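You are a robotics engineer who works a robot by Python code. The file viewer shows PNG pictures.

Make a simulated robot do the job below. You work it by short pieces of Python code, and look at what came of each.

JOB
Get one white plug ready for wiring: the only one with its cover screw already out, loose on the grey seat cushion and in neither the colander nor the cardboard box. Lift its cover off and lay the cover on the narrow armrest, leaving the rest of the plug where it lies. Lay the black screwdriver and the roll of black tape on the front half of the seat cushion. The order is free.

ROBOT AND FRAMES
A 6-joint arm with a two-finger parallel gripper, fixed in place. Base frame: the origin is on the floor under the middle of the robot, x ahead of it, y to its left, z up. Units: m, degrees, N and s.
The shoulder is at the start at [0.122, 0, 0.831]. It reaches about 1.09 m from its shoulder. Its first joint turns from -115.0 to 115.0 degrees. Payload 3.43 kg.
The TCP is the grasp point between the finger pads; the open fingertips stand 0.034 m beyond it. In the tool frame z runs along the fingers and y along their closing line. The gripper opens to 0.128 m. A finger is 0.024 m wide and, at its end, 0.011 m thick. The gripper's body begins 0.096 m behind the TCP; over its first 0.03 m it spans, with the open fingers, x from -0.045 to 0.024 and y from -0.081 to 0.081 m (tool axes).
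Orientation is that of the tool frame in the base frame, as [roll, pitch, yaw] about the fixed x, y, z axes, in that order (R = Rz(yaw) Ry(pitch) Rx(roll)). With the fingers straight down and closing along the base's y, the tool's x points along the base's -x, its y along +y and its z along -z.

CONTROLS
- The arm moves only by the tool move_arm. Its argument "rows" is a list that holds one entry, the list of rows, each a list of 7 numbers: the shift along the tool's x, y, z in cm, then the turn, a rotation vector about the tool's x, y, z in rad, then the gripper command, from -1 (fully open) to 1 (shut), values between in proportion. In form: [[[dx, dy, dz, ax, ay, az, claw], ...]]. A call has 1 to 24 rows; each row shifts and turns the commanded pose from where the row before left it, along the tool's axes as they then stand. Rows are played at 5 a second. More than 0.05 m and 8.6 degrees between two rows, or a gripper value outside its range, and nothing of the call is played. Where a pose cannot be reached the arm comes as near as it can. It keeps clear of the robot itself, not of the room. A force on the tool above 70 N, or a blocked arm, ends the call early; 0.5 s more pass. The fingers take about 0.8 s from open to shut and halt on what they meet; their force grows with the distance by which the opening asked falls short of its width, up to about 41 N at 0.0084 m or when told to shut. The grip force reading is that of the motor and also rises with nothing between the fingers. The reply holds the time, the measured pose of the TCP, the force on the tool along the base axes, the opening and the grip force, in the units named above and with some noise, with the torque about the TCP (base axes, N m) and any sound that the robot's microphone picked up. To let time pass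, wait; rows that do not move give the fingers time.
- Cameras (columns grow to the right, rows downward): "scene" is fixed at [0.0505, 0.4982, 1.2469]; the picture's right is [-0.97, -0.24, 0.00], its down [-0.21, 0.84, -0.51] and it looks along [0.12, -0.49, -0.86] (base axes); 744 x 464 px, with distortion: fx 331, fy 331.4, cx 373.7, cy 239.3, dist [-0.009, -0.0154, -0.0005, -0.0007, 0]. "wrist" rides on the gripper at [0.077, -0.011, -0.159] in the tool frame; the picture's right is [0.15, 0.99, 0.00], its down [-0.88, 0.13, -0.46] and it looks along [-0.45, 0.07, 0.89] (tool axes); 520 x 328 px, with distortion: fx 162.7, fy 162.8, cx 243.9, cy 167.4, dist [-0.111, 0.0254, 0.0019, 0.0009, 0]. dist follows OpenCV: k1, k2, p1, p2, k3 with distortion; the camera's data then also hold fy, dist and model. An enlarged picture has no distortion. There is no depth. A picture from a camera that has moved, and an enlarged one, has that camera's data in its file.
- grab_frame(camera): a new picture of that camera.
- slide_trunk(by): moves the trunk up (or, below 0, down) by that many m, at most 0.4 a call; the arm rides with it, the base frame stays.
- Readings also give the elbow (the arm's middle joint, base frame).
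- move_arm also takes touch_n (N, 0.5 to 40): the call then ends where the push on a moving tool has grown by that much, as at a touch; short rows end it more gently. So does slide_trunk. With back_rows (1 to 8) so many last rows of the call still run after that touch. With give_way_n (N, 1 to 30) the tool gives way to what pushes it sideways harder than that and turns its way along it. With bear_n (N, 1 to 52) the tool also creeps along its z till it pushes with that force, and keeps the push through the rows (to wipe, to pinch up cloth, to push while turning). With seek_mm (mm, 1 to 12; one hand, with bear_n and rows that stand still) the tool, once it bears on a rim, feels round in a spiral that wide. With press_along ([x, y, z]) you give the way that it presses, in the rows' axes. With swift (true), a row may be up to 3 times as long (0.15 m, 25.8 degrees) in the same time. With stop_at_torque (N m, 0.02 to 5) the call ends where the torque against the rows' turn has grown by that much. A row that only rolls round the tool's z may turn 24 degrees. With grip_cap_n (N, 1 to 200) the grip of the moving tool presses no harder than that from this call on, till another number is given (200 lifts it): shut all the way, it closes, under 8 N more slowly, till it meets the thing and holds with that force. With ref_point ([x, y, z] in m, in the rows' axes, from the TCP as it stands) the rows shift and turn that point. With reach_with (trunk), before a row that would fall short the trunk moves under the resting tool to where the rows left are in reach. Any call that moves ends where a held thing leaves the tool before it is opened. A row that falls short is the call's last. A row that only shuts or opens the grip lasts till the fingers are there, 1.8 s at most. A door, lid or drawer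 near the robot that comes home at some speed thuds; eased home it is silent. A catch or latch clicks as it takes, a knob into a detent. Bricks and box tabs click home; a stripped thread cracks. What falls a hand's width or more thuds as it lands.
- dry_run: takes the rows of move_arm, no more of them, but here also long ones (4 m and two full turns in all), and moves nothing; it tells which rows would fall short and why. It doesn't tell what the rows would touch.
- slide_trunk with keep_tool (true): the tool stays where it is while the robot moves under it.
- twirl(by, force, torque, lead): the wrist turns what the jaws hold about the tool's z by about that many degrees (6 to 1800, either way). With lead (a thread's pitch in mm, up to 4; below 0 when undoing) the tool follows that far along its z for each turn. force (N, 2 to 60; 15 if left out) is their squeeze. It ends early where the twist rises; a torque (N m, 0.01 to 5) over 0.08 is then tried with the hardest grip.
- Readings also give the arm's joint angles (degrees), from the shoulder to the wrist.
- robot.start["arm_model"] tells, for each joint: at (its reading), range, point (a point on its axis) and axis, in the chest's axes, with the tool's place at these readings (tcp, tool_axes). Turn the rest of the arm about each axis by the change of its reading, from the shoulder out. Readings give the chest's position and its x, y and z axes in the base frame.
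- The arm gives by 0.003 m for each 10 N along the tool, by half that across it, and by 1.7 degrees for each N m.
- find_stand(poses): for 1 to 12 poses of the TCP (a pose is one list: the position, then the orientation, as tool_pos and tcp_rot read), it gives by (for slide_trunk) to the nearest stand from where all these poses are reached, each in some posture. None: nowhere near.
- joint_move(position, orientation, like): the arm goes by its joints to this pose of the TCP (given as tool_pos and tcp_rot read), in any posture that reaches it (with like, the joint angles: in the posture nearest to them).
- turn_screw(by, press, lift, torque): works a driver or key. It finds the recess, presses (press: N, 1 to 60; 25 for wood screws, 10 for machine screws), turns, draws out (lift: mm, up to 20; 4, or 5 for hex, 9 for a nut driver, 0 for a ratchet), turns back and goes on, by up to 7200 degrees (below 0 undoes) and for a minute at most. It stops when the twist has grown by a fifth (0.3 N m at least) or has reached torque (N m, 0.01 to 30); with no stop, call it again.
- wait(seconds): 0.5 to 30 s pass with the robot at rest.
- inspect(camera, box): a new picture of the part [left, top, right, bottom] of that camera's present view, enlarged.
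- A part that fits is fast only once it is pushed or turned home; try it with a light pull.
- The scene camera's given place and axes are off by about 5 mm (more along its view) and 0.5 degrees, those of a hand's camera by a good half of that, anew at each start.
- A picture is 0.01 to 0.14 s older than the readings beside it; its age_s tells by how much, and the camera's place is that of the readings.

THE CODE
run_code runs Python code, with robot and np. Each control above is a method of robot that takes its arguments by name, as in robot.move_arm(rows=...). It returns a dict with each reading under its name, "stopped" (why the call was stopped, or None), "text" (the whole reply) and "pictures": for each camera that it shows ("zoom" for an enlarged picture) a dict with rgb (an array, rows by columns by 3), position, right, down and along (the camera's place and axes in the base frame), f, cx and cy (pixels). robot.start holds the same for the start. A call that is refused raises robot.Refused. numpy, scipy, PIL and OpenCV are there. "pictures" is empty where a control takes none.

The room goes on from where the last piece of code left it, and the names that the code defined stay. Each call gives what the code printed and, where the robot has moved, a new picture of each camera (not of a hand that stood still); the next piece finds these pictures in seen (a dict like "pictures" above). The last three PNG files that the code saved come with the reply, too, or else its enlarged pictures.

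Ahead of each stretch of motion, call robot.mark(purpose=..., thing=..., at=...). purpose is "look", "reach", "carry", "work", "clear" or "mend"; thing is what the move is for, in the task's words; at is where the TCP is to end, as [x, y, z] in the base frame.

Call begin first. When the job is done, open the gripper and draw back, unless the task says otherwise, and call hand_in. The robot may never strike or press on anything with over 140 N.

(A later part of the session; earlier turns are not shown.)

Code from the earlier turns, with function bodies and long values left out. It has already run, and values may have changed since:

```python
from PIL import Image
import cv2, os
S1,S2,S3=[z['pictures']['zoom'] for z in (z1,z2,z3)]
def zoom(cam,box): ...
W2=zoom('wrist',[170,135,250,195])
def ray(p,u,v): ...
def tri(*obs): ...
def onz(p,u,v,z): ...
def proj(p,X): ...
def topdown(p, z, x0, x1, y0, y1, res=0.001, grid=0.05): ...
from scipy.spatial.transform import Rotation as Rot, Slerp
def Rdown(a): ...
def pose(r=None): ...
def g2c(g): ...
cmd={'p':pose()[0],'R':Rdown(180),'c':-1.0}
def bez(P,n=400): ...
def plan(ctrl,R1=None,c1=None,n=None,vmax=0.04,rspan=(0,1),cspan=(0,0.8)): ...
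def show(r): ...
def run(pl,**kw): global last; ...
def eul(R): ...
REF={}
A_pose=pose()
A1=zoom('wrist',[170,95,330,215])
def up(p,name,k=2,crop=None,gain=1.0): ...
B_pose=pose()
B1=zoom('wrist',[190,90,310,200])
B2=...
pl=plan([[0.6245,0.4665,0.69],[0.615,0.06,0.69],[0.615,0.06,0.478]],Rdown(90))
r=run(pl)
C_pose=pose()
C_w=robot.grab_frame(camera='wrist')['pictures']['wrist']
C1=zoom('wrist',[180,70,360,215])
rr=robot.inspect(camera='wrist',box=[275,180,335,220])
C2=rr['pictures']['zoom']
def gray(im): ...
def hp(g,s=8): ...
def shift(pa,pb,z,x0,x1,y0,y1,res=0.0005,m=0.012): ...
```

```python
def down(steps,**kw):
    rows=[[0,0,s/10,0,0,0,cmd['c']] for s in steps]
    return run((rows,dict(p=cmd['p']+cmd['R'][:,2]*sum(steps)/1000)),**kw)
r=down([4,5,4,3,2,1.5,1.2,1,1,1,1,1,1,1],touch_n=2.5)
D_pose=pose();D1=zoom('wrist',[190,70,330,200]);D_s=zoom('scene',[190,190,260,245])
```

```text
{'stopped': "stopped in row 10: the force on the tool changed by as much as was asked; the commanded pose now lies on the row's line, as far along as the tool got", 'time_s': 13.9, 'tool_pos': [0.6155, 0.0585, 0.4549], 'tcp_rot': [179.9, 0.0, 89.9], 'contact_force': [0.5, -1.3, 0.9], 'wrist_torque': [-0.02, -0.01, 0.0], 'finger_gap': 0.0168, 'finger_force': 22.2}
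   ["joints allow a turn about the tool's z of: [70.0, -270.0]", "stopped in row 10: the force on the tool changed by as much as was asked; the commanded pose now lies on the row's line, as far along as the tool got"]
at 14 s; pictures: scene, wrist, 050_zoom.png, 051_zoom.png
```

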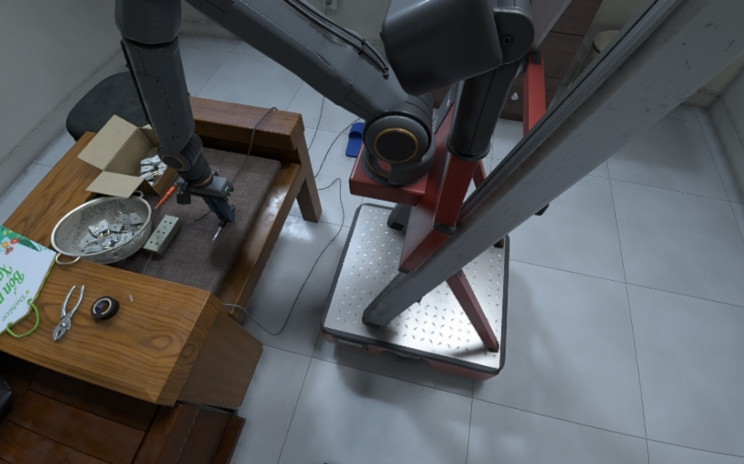

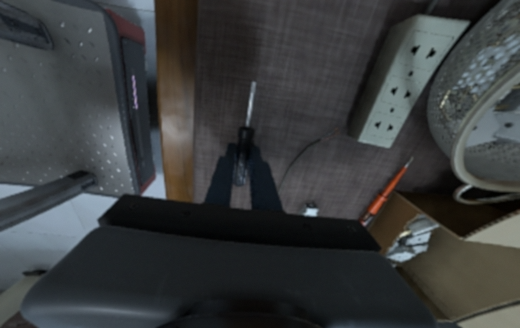

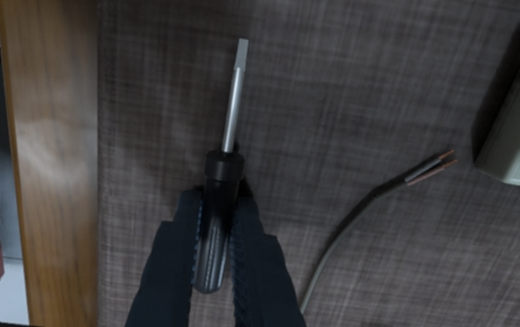

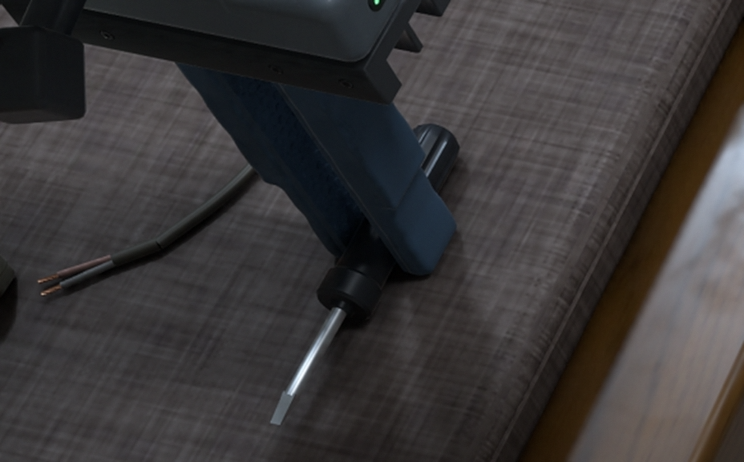

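```python
robot.mark(purpose='clear',thing='black screwdriver',at=[0.6155,0.0585,0.455])
r=run(([[0,0,0,0,0,0,g2c(0.036)]],dict(c=g2c(0.036))))
E_pose=pose();E1=zoom('wrist',[190,70,330,200]);E_s=zoom('scene',[190,190,260,245])
robot.mark(purpose='reach',thing='roll of black tape',at=[0.688,0.412,0.577])
p0=cmd['p']
pl=plan([[p0[0],p0[1],0.58],[p0[0],p0[1]+0.02,0.70],[0.688,0.412,0.70],[0.688,0.412,0.62]],Rdown(90),g2c(0.072),cspan=(0.25,0.75))
print(pl[2].round(3))
r=run(pl)
F_pose=pose();F1=zoom('wrist',[180,90,320,205]);F_s=zoom('scene',[150,150,280,260])
Image.fromarray(topdown(F1,0.558,0.62,0.78,0.34,0.50,res=0.0003,grid=0.02)).save('ta.png')
up(F_s,'fs.png',1)
```

```text
{'stopped': None, 'time_s': 14.8, 'tool_pos': [0.6155, 0.0585, 0.4547], 'tcp_rot': [179.9, 0.0, 89.9], 'contact_force': [0.5, -0.5, 0.0], 'wrist_torque': [-0.01, -0.01, 0.01], 'finger_gap': 0.0361, 'finger_force': 0.1}
   ['mean force: [0.19, -0.05, 0.4]', "joints allow a turn about the tool's z of: [70.0, -270.0]"]
[[0.616 0.059 0.459]
 [0.616 0.059 0.469]
 [0.616 0.059 0.486]
 [0.616 0.061 0.508]
 [0.617 0.066 0.534]
 [0.618 0.076 0.563]
 [0.622 0.094 0.591]
 [0.626 0.118 0.617]
 [0.633 0.149 0.637]
 [0.64  0.183 0.652]
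 [0.647 0.219 0.662]
 [0.655 0.255 0.668]
 [0.662 0.291 0.67 ]
 [0.669 0.323 0.668]
 [0.675 0.353 0.663]
 [0.681 0.378 0.656]
 [0.685 0.397 0.645]
 [0.687 0.408 0.634]
 [0.688 0.412 0.624]
 [0.688 0.412 0.62 ]]
{'stopped': None, 'time_s': 19.0, 'tool_pos': [0.6903, 0.4128, 0.6214], 'tcp_rot': [180.0, 0.1, 90.1], 'contact_force': [0.1, -0.1, 0.1], 'wrist_torque': [0.01, -0.03, -0.02], 'finger_gap': 0.0723, 'finger_force': 0.1}
   ["joints allow a turn about the tool's z of: [40.0, -290.0]"]
at 19 s; pictures: scene, wrist, ta.png, fs.png
```

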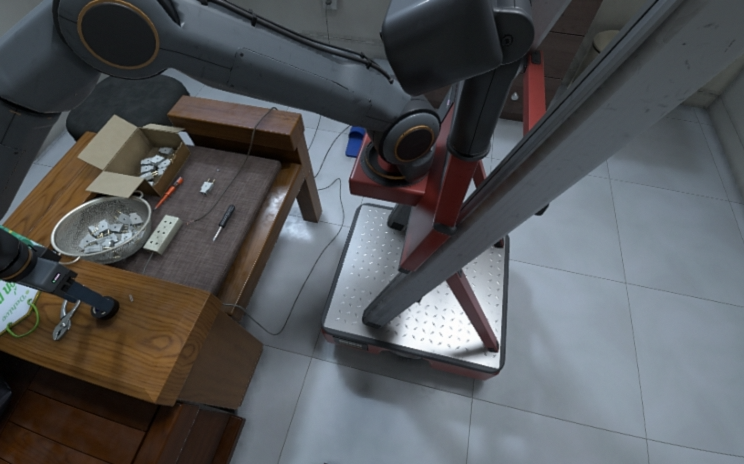

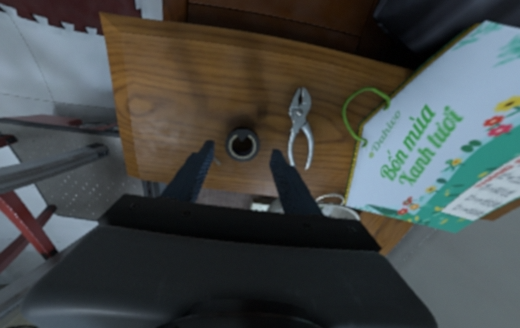

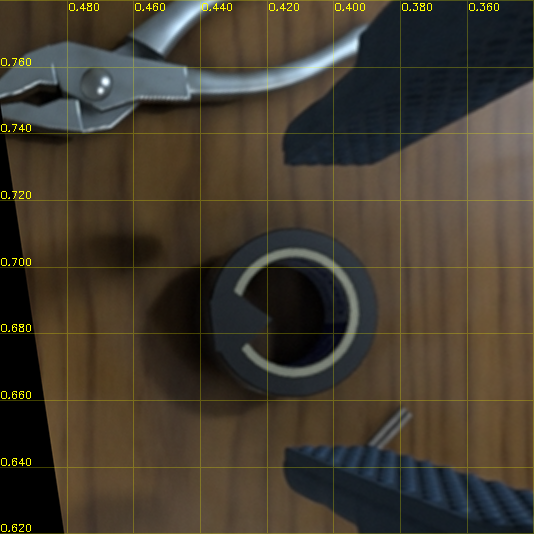

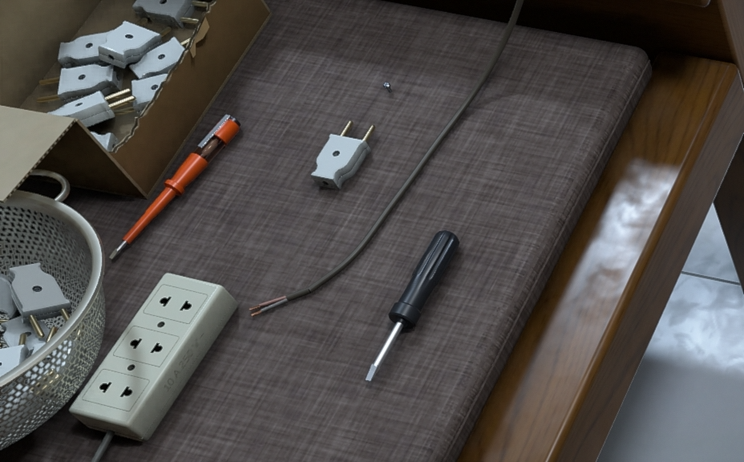

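```python
robot.mark(purpose='reach',thing='roll of black tape',at=[0.689,0.412,0.577])
r=run(plan([[0.6885,0.4115,0.5775]],Rdown(90),g2c(0.068),n=5))
G_pose=pose();G1=zoom('wrist',[180,90,320,205]);G_s=zoom('scene',[70,280,140,335])
if abs(r['contact_force'][2])<6:
    r=run(([[0,0,0,0,0,0,1.0]],dict(c=1.0)),grip_cap_n=15)
    G2=zoom('wrist',[180,90,320,205])
```

```text
{'stopped': None, 'time_s': 20.4, 'tool_pos': [0.6884, 0.4141, 0.5778], 'tcp_rot': [179.9, 0.1, 90.1], 'contact_force': [-0.2, 0.4, -0.1], 'wrist_torque': [0.01, 0.01, 0.03], 'finger_gap': 0.0693, 'finger_force': 0.1}
   ["joints allow a turn about the tool's z of: [40.0, -290.0]"]
{'stopped': None, 'time_s': 22.9, 'tool_pos': [0.6883, 0.4128, 0.5781], 'tcp_rot': [180.0, 0.1, 90.0], 'contact_force': [-0.2, -0.3, -0.2], 'wrist_torque': [0.03, 0.02, 0.03], 'finger_gap': 0.0502, 'finger_force': 12.1}
   ['mean force: [0.02, 0.03, 0.08]', "joints allow a turn about the tool's z of: [40.0, -290.0]"]
at 23 s; pictures: scene, wrist, 061_zoom.png, 062_zoom.png, 064_zoom.png
```

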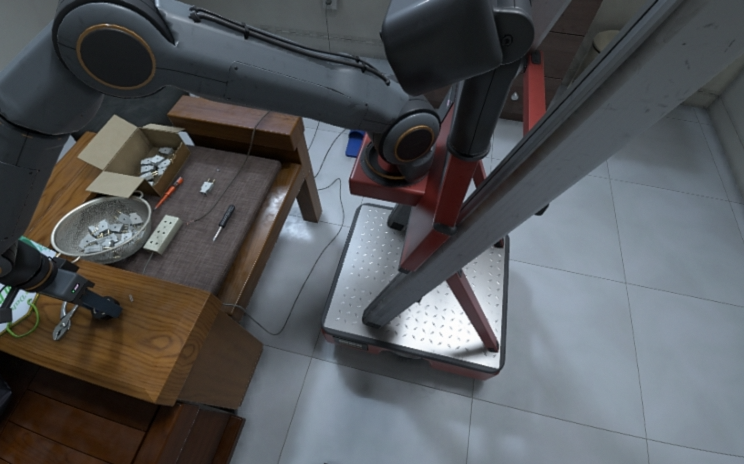

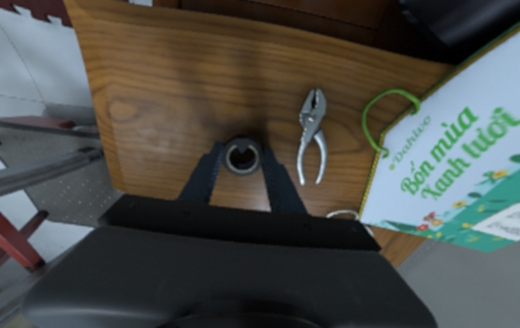

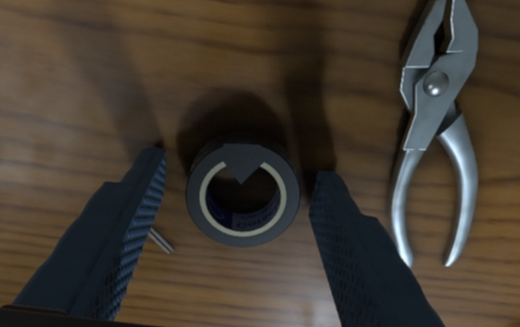

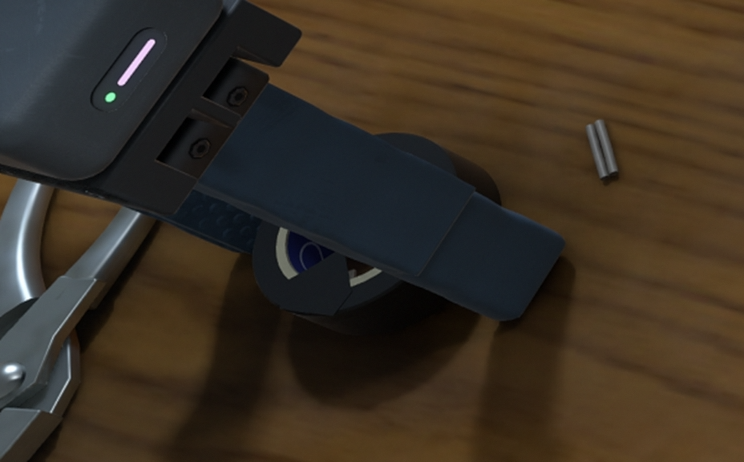

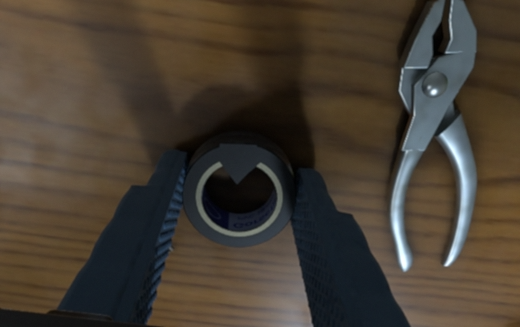

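```python
robot.mark(purpose='carry',thing='roll of black tape',at=[0.635,0.2,0.458])
p0=cmd['p']
r=run(plan([[p0[0],p0[1],0.67],[0.635,0.2,0.68],[0.635,0.2,0.472]],Rdown(90)))
H_pose=pose();H1=zoom('wrist',[180,90,320,205])
if not r['stopped'] and r['finger_gap']>0.045:
    r=down([4,4,2.5,1.5,1.2,1,1,1,1,1,1],touch_n=2.5)
    I_pose=pose();I1=zoom('wrist',[180,90,320,205]);I_s=zoom('scene',[150,205,250,290])
```

```text
{'stopped': None, 'time_s': 26.0, 'tool_pos': [0.6346, 0.2017, 0.4734], 'tcp_rot': [-179.9, 0.2, 90.0], 'contact_force': [-1.0, -0.4, -1.2], 'wrist_torque': [0.03, -0.02, -0.01], 'finger_gap': 0.0502, 'finger_force': 12.4}
   ["joints allow a turn about the tool's z of: [60.0, -280.0]"]
{'stopped': "stopped in row 10: the force on the tool changed by as much as was asked; the commanded pose now lies on the row's line, as far along as the tool got", 'time_s': 28.5, 'tool_pos': [0.6343, 0.2007, 0.458], 'tcp_rot': [180.0, 0.1, 90.0], 'contact_force': [-0.4, 0.2, 0.5], 'wrist_torque': [0.01, 0.04, 0.02], 'finger_gap': 0.0502, 'finger_force': 12.4}
   ["joints allow a turn about the tool's z of: [60.0, -280.0]", "stopped in row 10: the force on the tool changed by as much as was asked; the commanded pose now lies on the row's line, as far along as the tool got"]
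at 29 s; pictures: scene, wrist, 067_zoom.png, 069_zoom.png, 070_zoom.png
```

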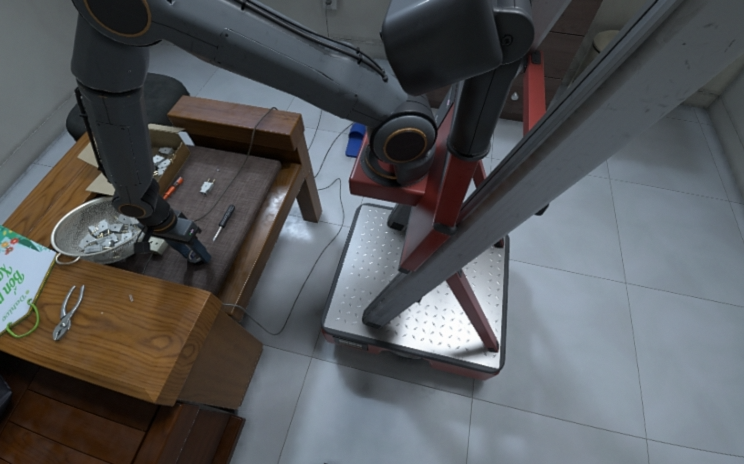

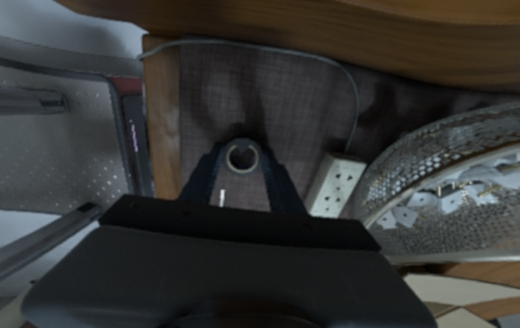

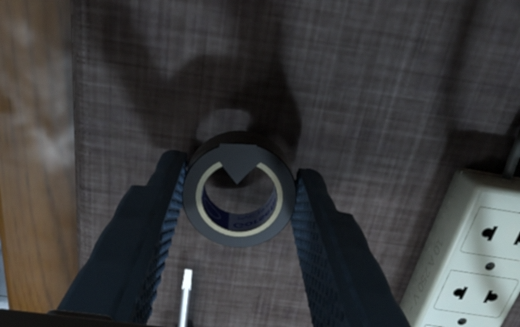

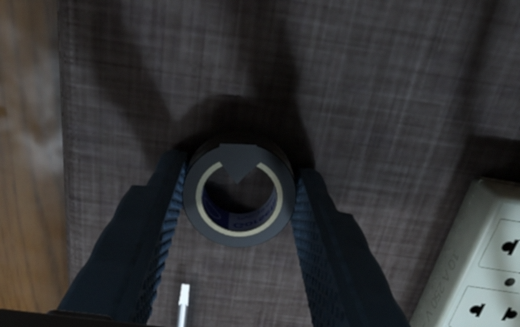

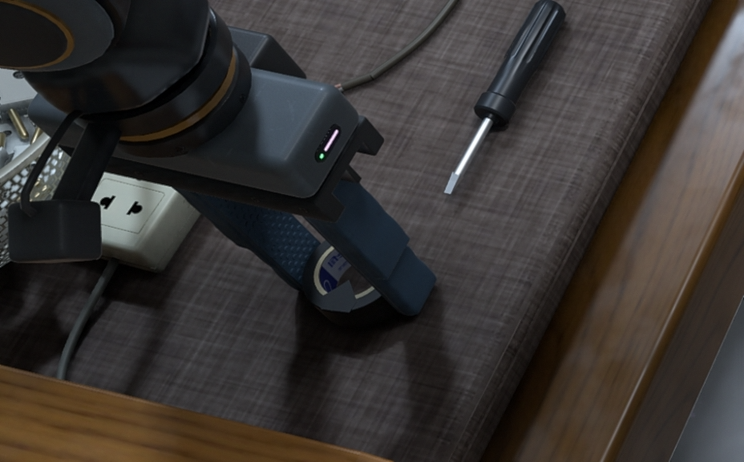

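```python
up(REF['s_plug0'],'p0.png',2.5,crop=(220,80,540,400))
up(C2,'p1.png',4,crop=(120,80,350,300),gain=1.3)
up(W2,'p2.png',8,crop=(205,120,320,200))
```

```text
at 29 s; pictures: p0.png, p1.png, p2.png
```

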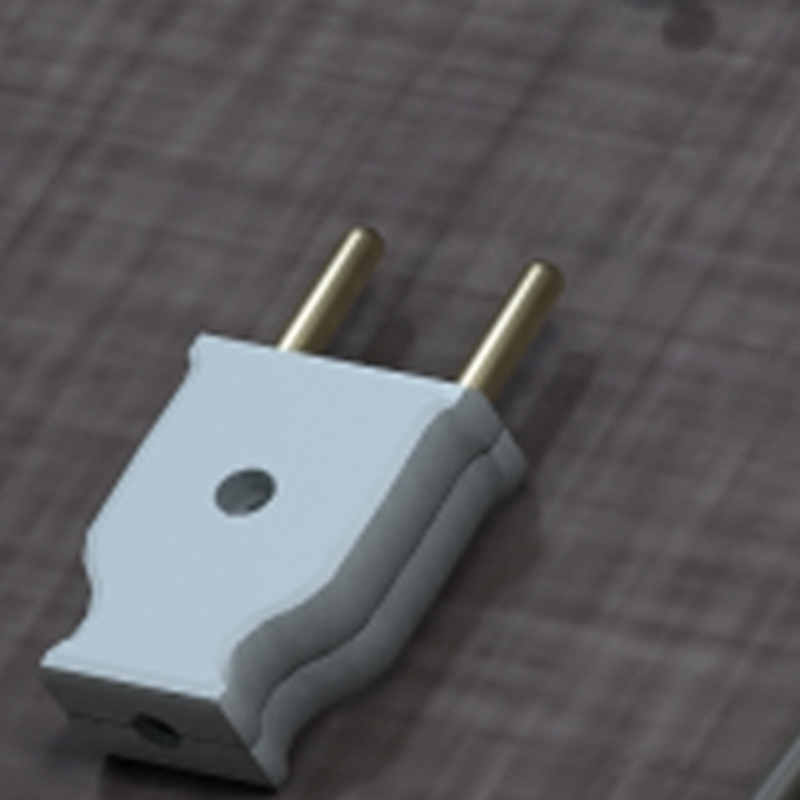

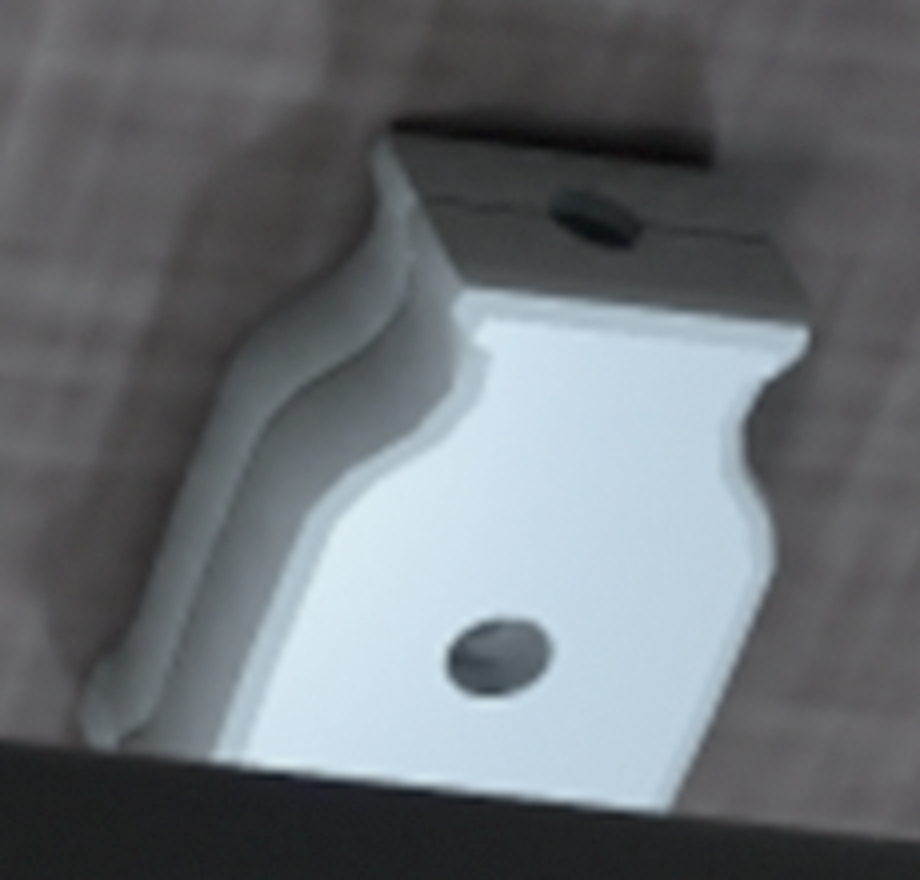

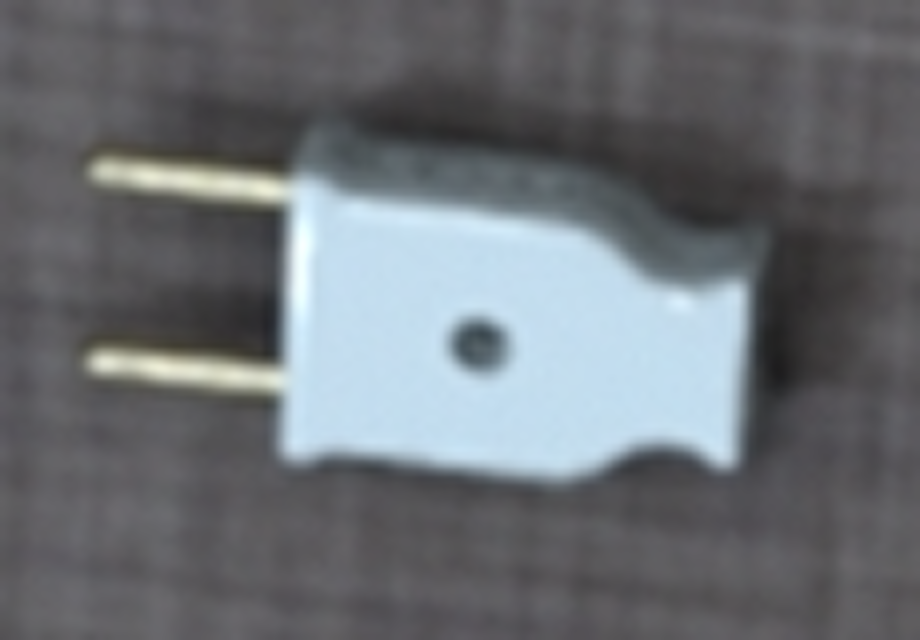

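```python
def tips(ps,gap):
    p,R=ps;out={}
    for sy in(-1,1):
        for sx in(-1,1):
            out[(sx,sy,0)]=p+R@[sx*0.012,sy*gap/2,0.034]
            out[(sx,sy,1)]=p+R@[sx*0.012,sy*(gap/2+0.011),0.034]
    return out
def overlay(p,pts,name,k,crop,gain=1.8,lines=()):
    im=p['rgb'][crop[1]:crop[3],crop[0]:crop[2]]
    im=cv2.resize(np.ascontiguousarray(im),None,fx=k,fy=k,interpolation=cv2.INTER_CUBIC)
    im=(255*(im/255.)**(1/gain)).clip(0,255).astype('u1')
    f=lambda X:tuple(int(round(v)) for v in (proj(p,X)-crop[:2]+0.5)*k-0.5)
    for X in pts: cv2.circle(im,f(X),2,(255,0,0),-1)
    for a,b in lines: cv2.line(im,f(a),f(b),(0,255,0),1)
    Image.fromarray(im).save(name)
overlay(REF['w_fing0'],tips(REF['pose0'],0.1279).values(),'o1.png',2.5,(40,70,480,220))
overlay(G1,tips(G_pose,0.0693).values(),'o2.png',4,(100,120,380,260))
overlay(REF['s_fing0'],tips(REF['pose0'],0.1279).values(),'o3.png',2.5,(240,130,580,450))
```

```text
at 29 s; pictures: o1.png, o2.png, o3.png
```

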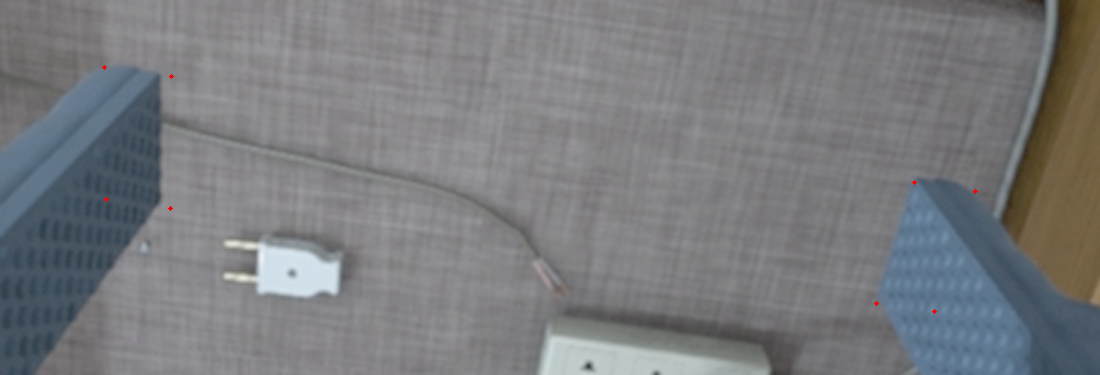

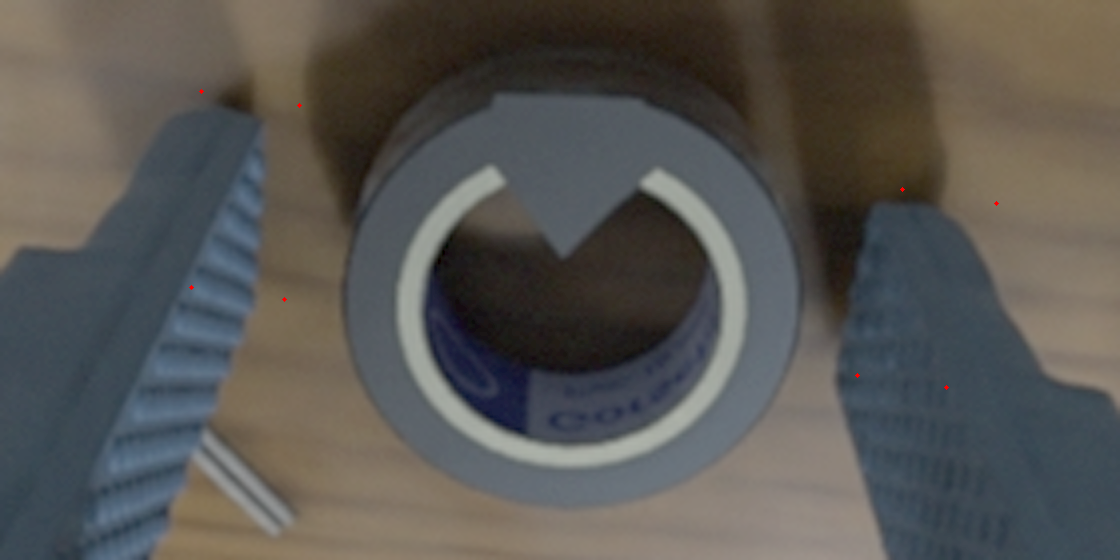

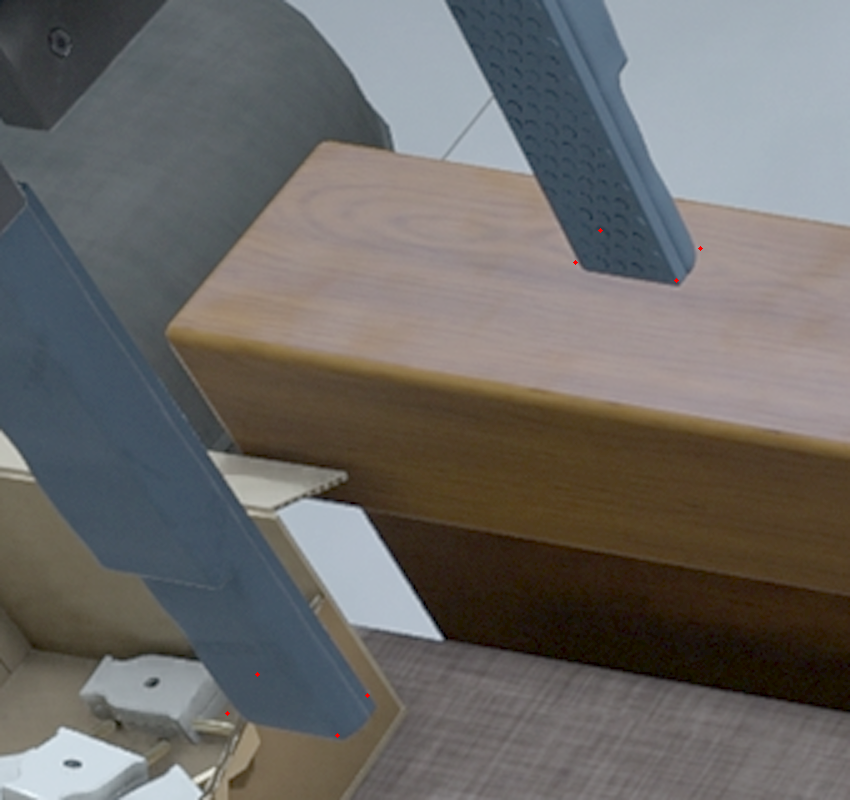

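```python
def camR(p): return np.array([p['right'],p['down'],p['along']]).T
for nm,p,ps in [('0',REF['w_fing0'],REF['pose0']),('A',A1,A_pose),('B',B1,B_pose),('C',C1,C_pose),('D',D1,D_pose),('E',E1,E_pose),('F',F1,F_pose),('G',G1,G_pose),('H',H1,H_pose),('I',I1,I_pose)]:
    print(nm,(ps[1].T@(p['position']-ps[0])).round(4),Rot.from_matrix(ps[1].T@camR(p)).as_euler('xyz',degrees=True).round(2),p['age_s'],p['position'])
print(G2['position'],B2['position'])
overlay(E1,tips(E_pose,0.0361).values(),'o1.png',4,(100,130,360,290),gain=2.2)
overlay(I1,tips(I_pose,0.0502).values(),'o2.png',4,(110,110,380,260),gain=2.2)
overlay(E_s,tips(E_pose,0.0361).values(),'o3.png',3,(250,100,520,350),gain=2)
```

```text
0 [ 0.079  -0.0112 -0.1596] [-2.709e+01 -5.000e-02  8.148e+01] 0.025 [0.4439 0.0548 0.9819]
A [ 0.0783 -0.011  -0.1582] [-2.715e+01 -3.000e-02  8.149e+01] 0.024 [0.5899 0.5387 0.8125]
B [ 0.0781 -0.0123 -0.1593] [-2.727e+01  5.000e-02  8.156e+01] 0.028 [0.5947 0.54   0.734 ]
C [ 0.0773 -0.0118 -0.1586] [-2.707e+01 -5.000e-02  8.167e+01] 0.055 [0.603  0.135  0.6359]
D [ 0.0774 -0.0144 -0.1595] [-27.06  -0.12  81.71] 0.051 [0.601  0.1359 0.6144]
E [ 0.0775 -0.0144 -0.1595] [-27.07  -0.13  81.7 ] 0.048 [0.601  0.136  0.6142]
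F [ 0.0782 -0.0141 -0.159 ] [-27.1    0.1   81.64] 0.024 [0.6761 0.4913 0.7803]
G [ 0.0761 -0.0132 -0.1589] [-2.715e+01 -4.000e-02  8.169e+01] 0.051 [0.6748 0.4905 0.7365]
H [ 0.078  -0.0114 -0.161 ] [-27.13   0.12  81.46] 0.028 [0.6235 0.2803 0.6341]
I [ 0.0779 -0.0123 -0.1581] [-2.718e+01  8.000e-02  8.157e+01] 0.051 [0.622  0.2789 0.616 ]
[0.6752 0.4918 0.7367] [0.595  0.5406 0.7329]
at 29 s; pictures: o1.png, o2.png, o3.png
```

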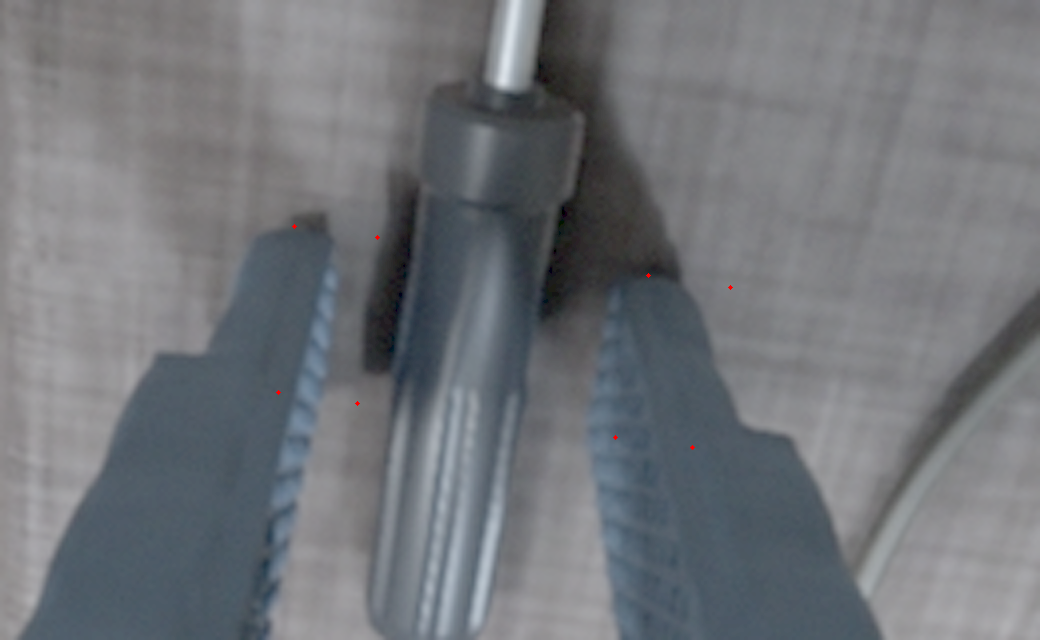

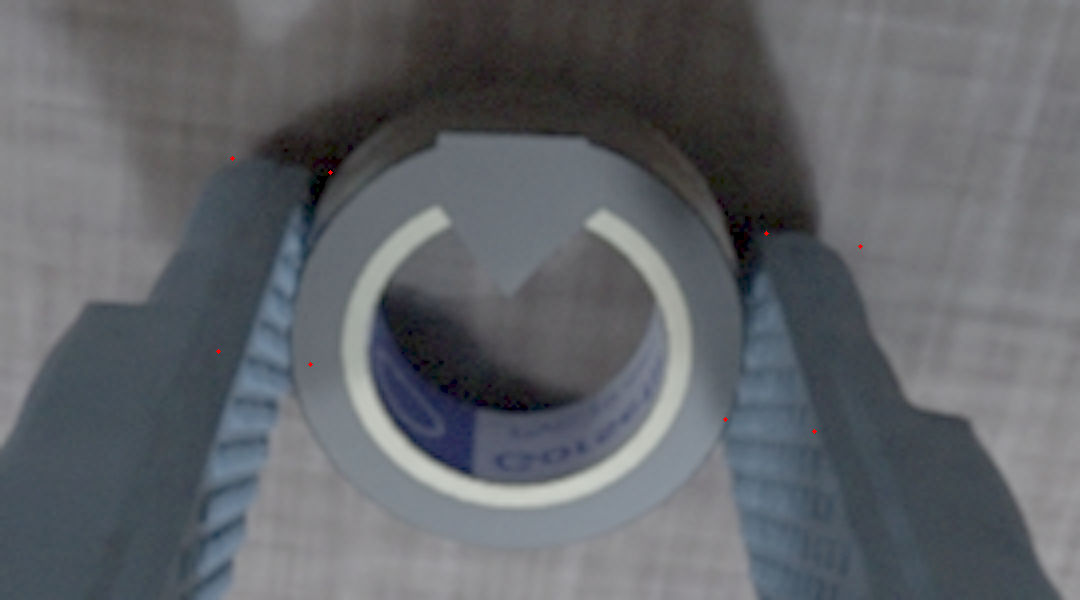

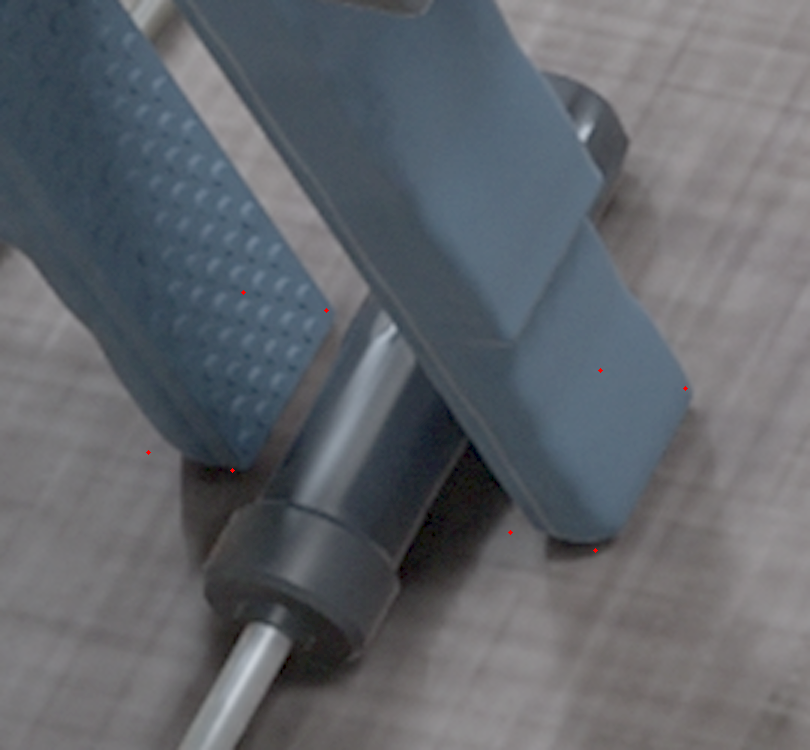

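```python
SP=REF['s_plug0']
sp=lambda u,v:(SP,220+(u+.5)/2.5-.5,80+(v+.5)/2.5-.5)
c2=lambda u,v:(C2,120+(u+.5)/4-.5,80+(v+.5)/4-.5)
w2=lambda u,v:(W2,205+(u+.5)/8-.5,120+(v+.5)/8-.5)
print('hole',tri(sp(246,492),c2(499,657),w2(479,346)))
def zat(obs,xy):
    o,d=ray(*obs);t=((np.array(xy)-o[:2])@d[:2])/(d[:2]@d[:2]);return round(o[2]+t*d[2],4)
b=onz(*sp(281,786),0.4205);print('corner',b,'seam',zat(sp(252,745),b[:2]),'top',zat(sp(221,699),b[:2]))
b=onz(*c2(386,132),0.4205);print('corner',b,'seam',zat(c2(418,198),b[:2]),'top',zat(c2(463,288),b[:2]))
for nm,p in (('a',SP),('b',C2),('c',W2)):
    Image.fromarray(topdown(p,0.435,0.69,0.77,-0.08,0.01,res=0.000125,grid=0.01)).save('t%s.png'%nm)
```

```text
hole (array([ 0.728 , -0.032 ,  0.4336]), [0.0006, 0.0009, 0.0008])
corner [ 0.7182 -0.0086  0.4205] seam 0.4266 top 0.4333
corner [ 0.7182 -0.0096  0.4205] seam 0.426 top 0.4333
at 29 s; pictures: ta.png, tb.png, tc.png
```

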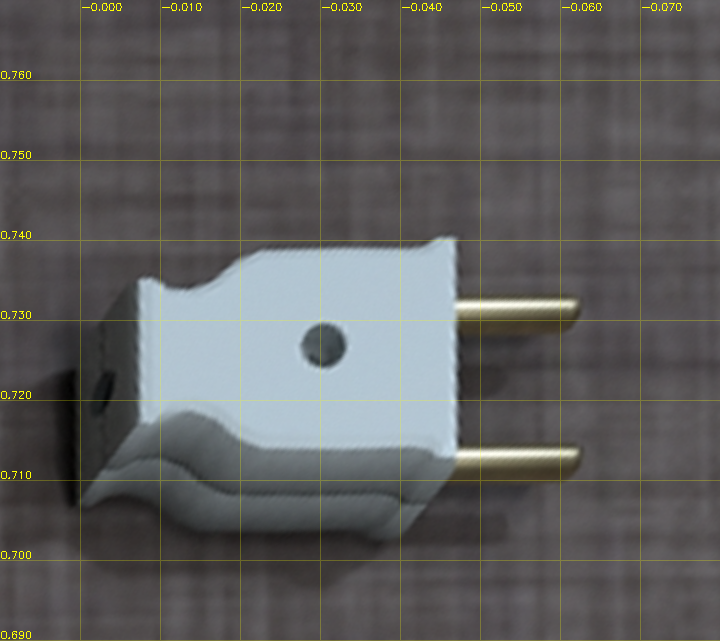

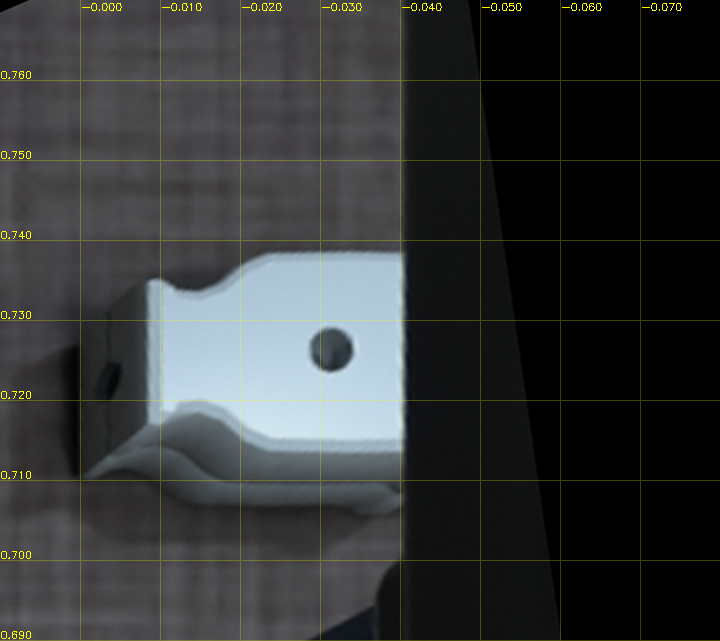

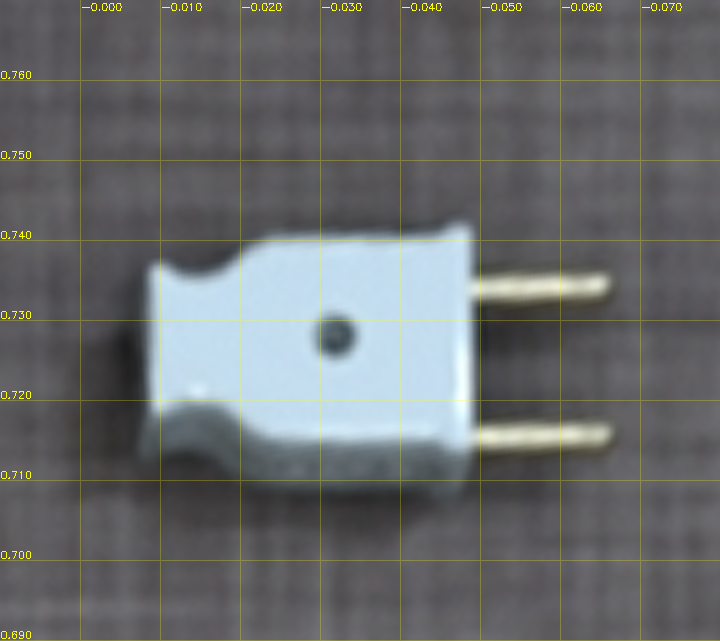

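```python
cmd['p']=np.array([0.635,0.2,0.4577])
robot.mark(purpose='clear',thing='roll of black tape',at=[0.635,0.2,0.458])
r=run(([[0,0,0,0,0,0,g2c(0.066)]],dict(c=g2c(0.066))))
robot.mark(purpose='reach',thing='cover of the white plug',at=[0.728,-0.029,0.463])
pl=plan([[0.635,0.2,0.58],[0.728,-0.029,0.57],[0.728,-0.029,0.473]],Rdown(90.3),g2c(0.04),n=14,cspan=(0.3,0.75))
print(pl[2].round(3))
r=run(pl)
J_pose=pose();J1=zoom('wrist',[210,125,280,180]);J_s=zoom('scene',[183,160,243,205]);J_t=zoom('scene',[150,195,260,290])
```

```text
{'stopped': None, 'time_s': 29.3, 'tool_pos': [0.6343, 0.2007, 0.4578], 'tcp_rot': [180.0, 0.1, 90.0], 'contact_force': [-0.2, 0.8, -0.1], 'wrist_torque': [-0.01, -0.01, 0.04], 'finger_gap': 0.0659, 'finger_force': 0.0}
   ['mean force: [-0.38, 0.0, 0.39]', "joints allow a turn about the tool's z of: [60.0, -280.0]"]
[[ 0.635  0.2    0.463]
 [ 0.636  0.198  0.476]
 [ 0.638  0.191  0.495]
 [ 0.645  0.176  0.516]
 [ 0.654  0.152  0.532]
 [ 0.666  0.123  0.543]
 [ 0.679  0.091  0.547]
 [ 0.693  0.058  0.546]
 [ 0.705  0.028  0.538]
 [ 0.715  0.002  0.526]
 [ 0.723 -0.017  0.509]
 [ 0.727 -0.026  0.491]
 [ 0.728 -0.029  0.478]
 [ 0.728 -0.029  0.473]]
{'stopped': None, 'time_s': 33.5, 'tool_pos': [0.727, -0.0301, 0.4725], 'tcp_rot': [180.0, 0.0, 90.1], 'contact_force': [-0.2, 0.6, -1.1], 'wrist_torque': [0.0, 0.02, 0.0], 'finger_gap': 0.0388, 'finger_force': 0.1}
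   ["joints allow a turn about the tool's z of: [80.0, -260.0]"]
at 34 s; pictures: scene, wrist, 074_zoom.png, 075_zoom.png, 076_zoom.png
```

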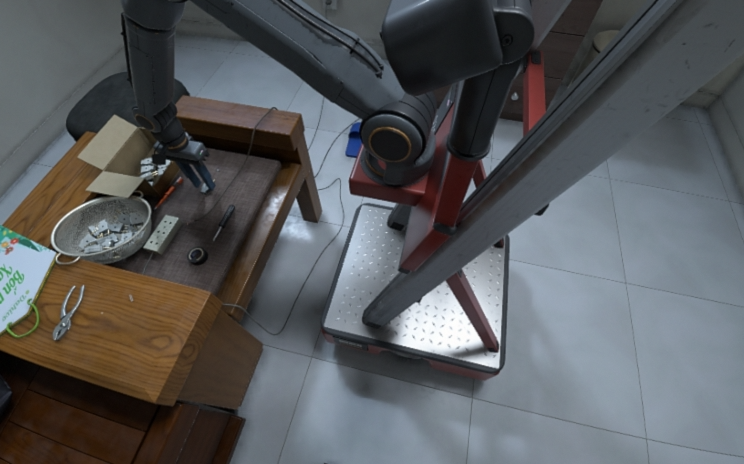

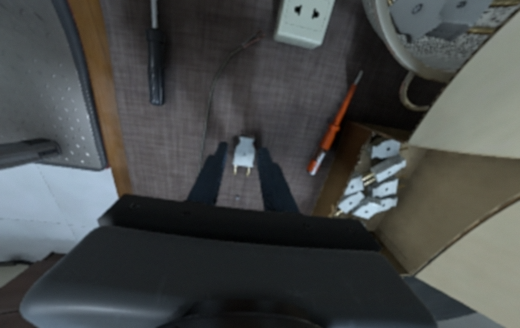

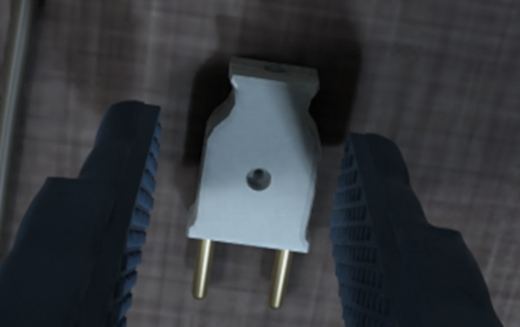

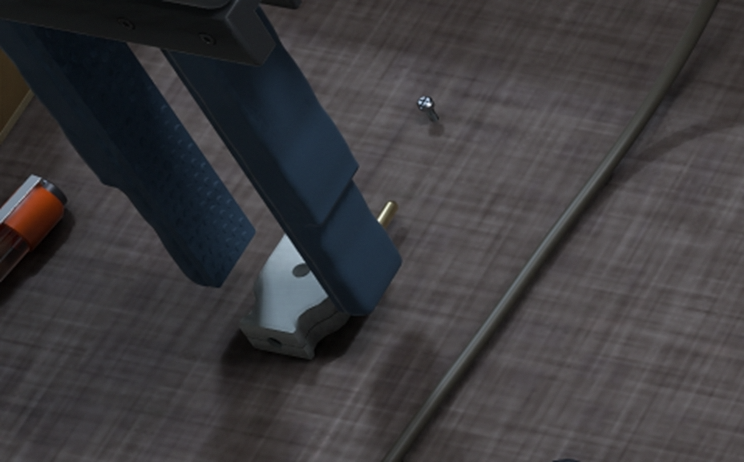

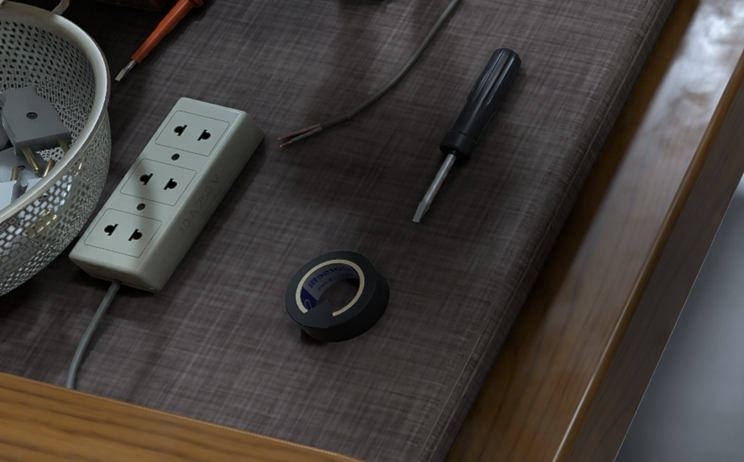

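```python
up(J1,'p0.png',3.5,crop=(110,40,390,280),gain=2.3)
up(J_s,'p1.png',4.5,crop=(170,190,410,380),gain=2.3)
Image.fromarray(topdown(J1,0.434,0.69,0.77,-0.08,0.01,res=0.000125,grid=0.01)).save('ta.png')
```

```text
at 34 s; pictures: p0.png, p1.png, ta.png
```

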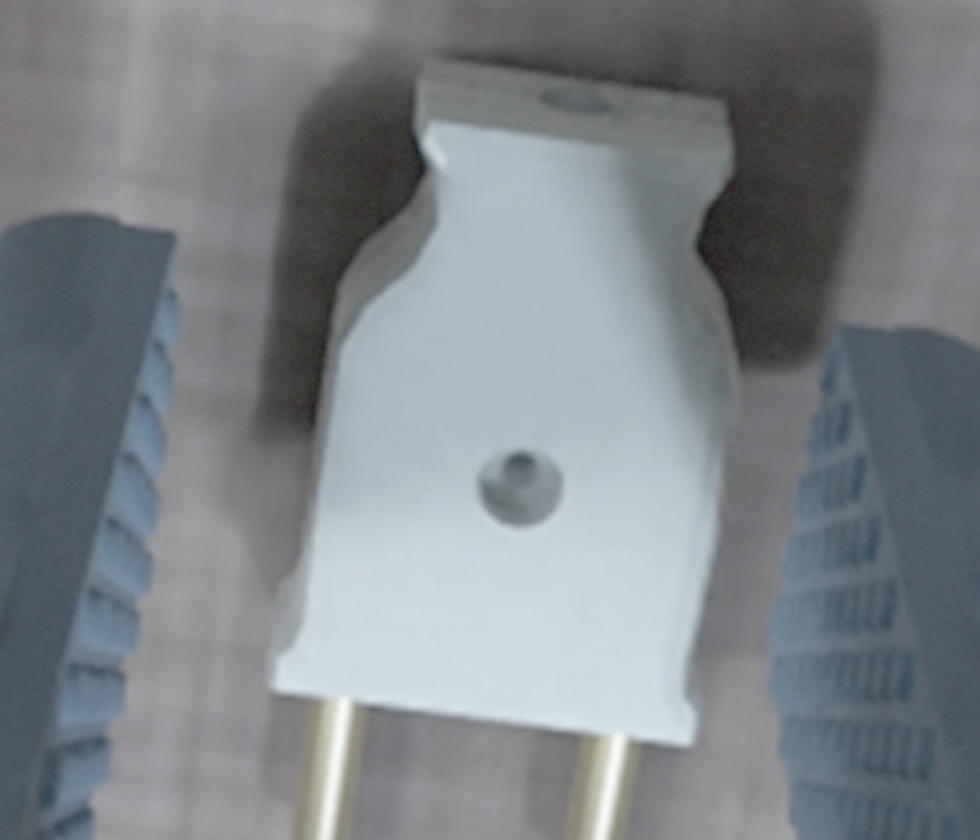

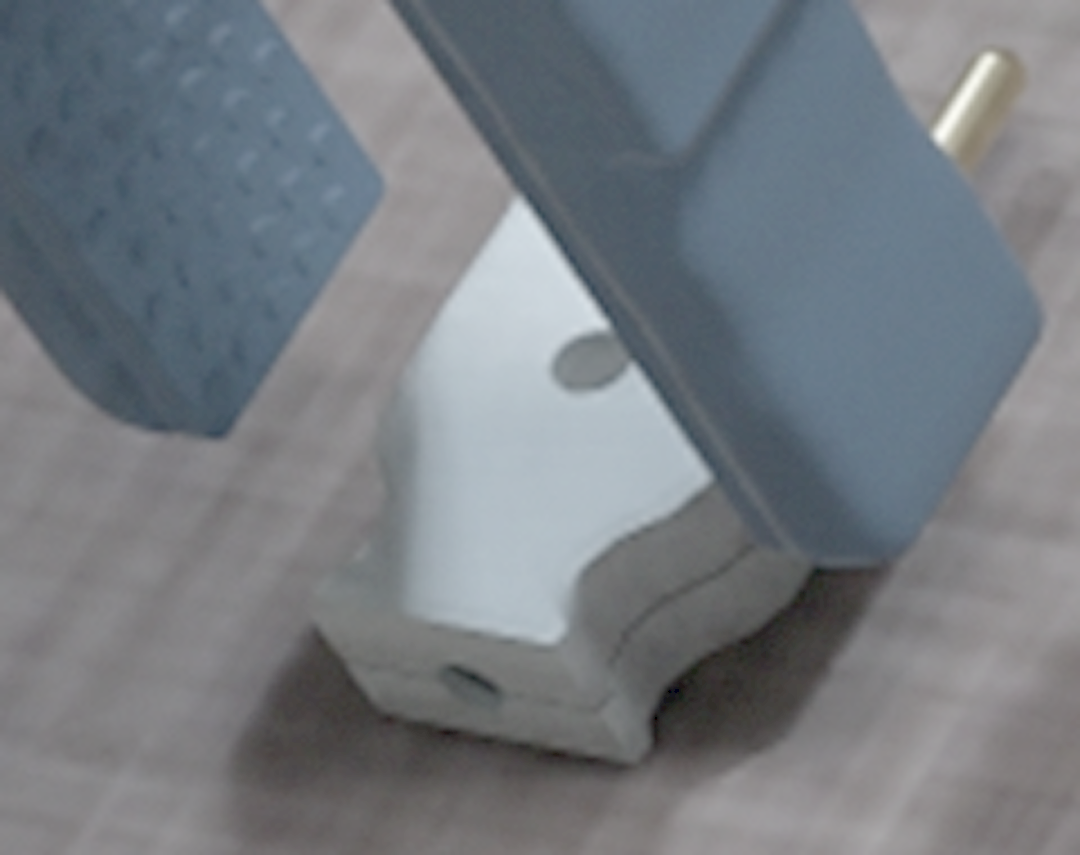

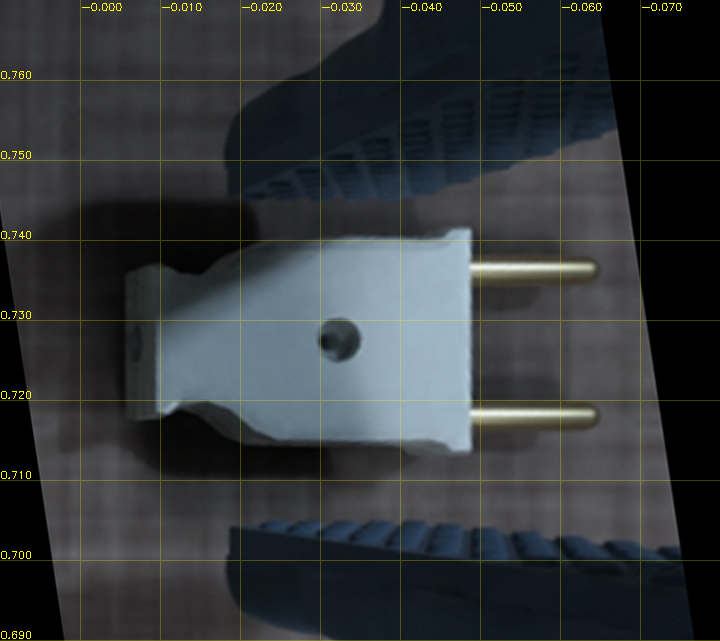

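```python
jw=lambda u,v:(J1,110+(u+.5)/3.5-.5,40+(v+.5)/3.5-.5)
js=lambda u,v:(J_s,170+(u+.5)/4.5-.5,190+(v+.5)/4.5-.5)
print('hole',tri(jw(520,487),js(594,361)))
print('cable hole (seam)',tri(jw(576,98),js(472,685)))
print('bottom corner',tri(jw(424,60),js(640,764)))
print('far tip',tri(jw(840,324),js(224,438)))
print('near tip',tri(jw(176,234),js(757,545)))
print('far tip rear',onz(*js(385,190),0.4385),onz(*js(224,438),0.4385))
print(J1['position'],cmd['p'])
```

```text
hole (array([ 0.7277, -0.032 ,  0.4336]), [0.0004, 0.0004])
cable hole (seam) (array([ 0.7277, -0.0086,  0.4265]), [0.0002, 0.0002])
bottom corner (array([ 0.7181, -0.0092,  0.4204]), [0.0004, 0.0004])
far tip (array([ 0.745 , -0.0168,  0.4382]), [0.0003, 0.0003])
near tip (array([ 0.7046, -0.0166,  0.4391]), [0.0004, 0.0004])
far tip rear [ 0.745  -0.0387  0.4385] [ 0.7448 -0.0163  0.4385]
[0.7142 0.049  0.6314] [ 0.728 -0.029  0.473]
at 34 s; pictures: none, as the robot has not moved
```

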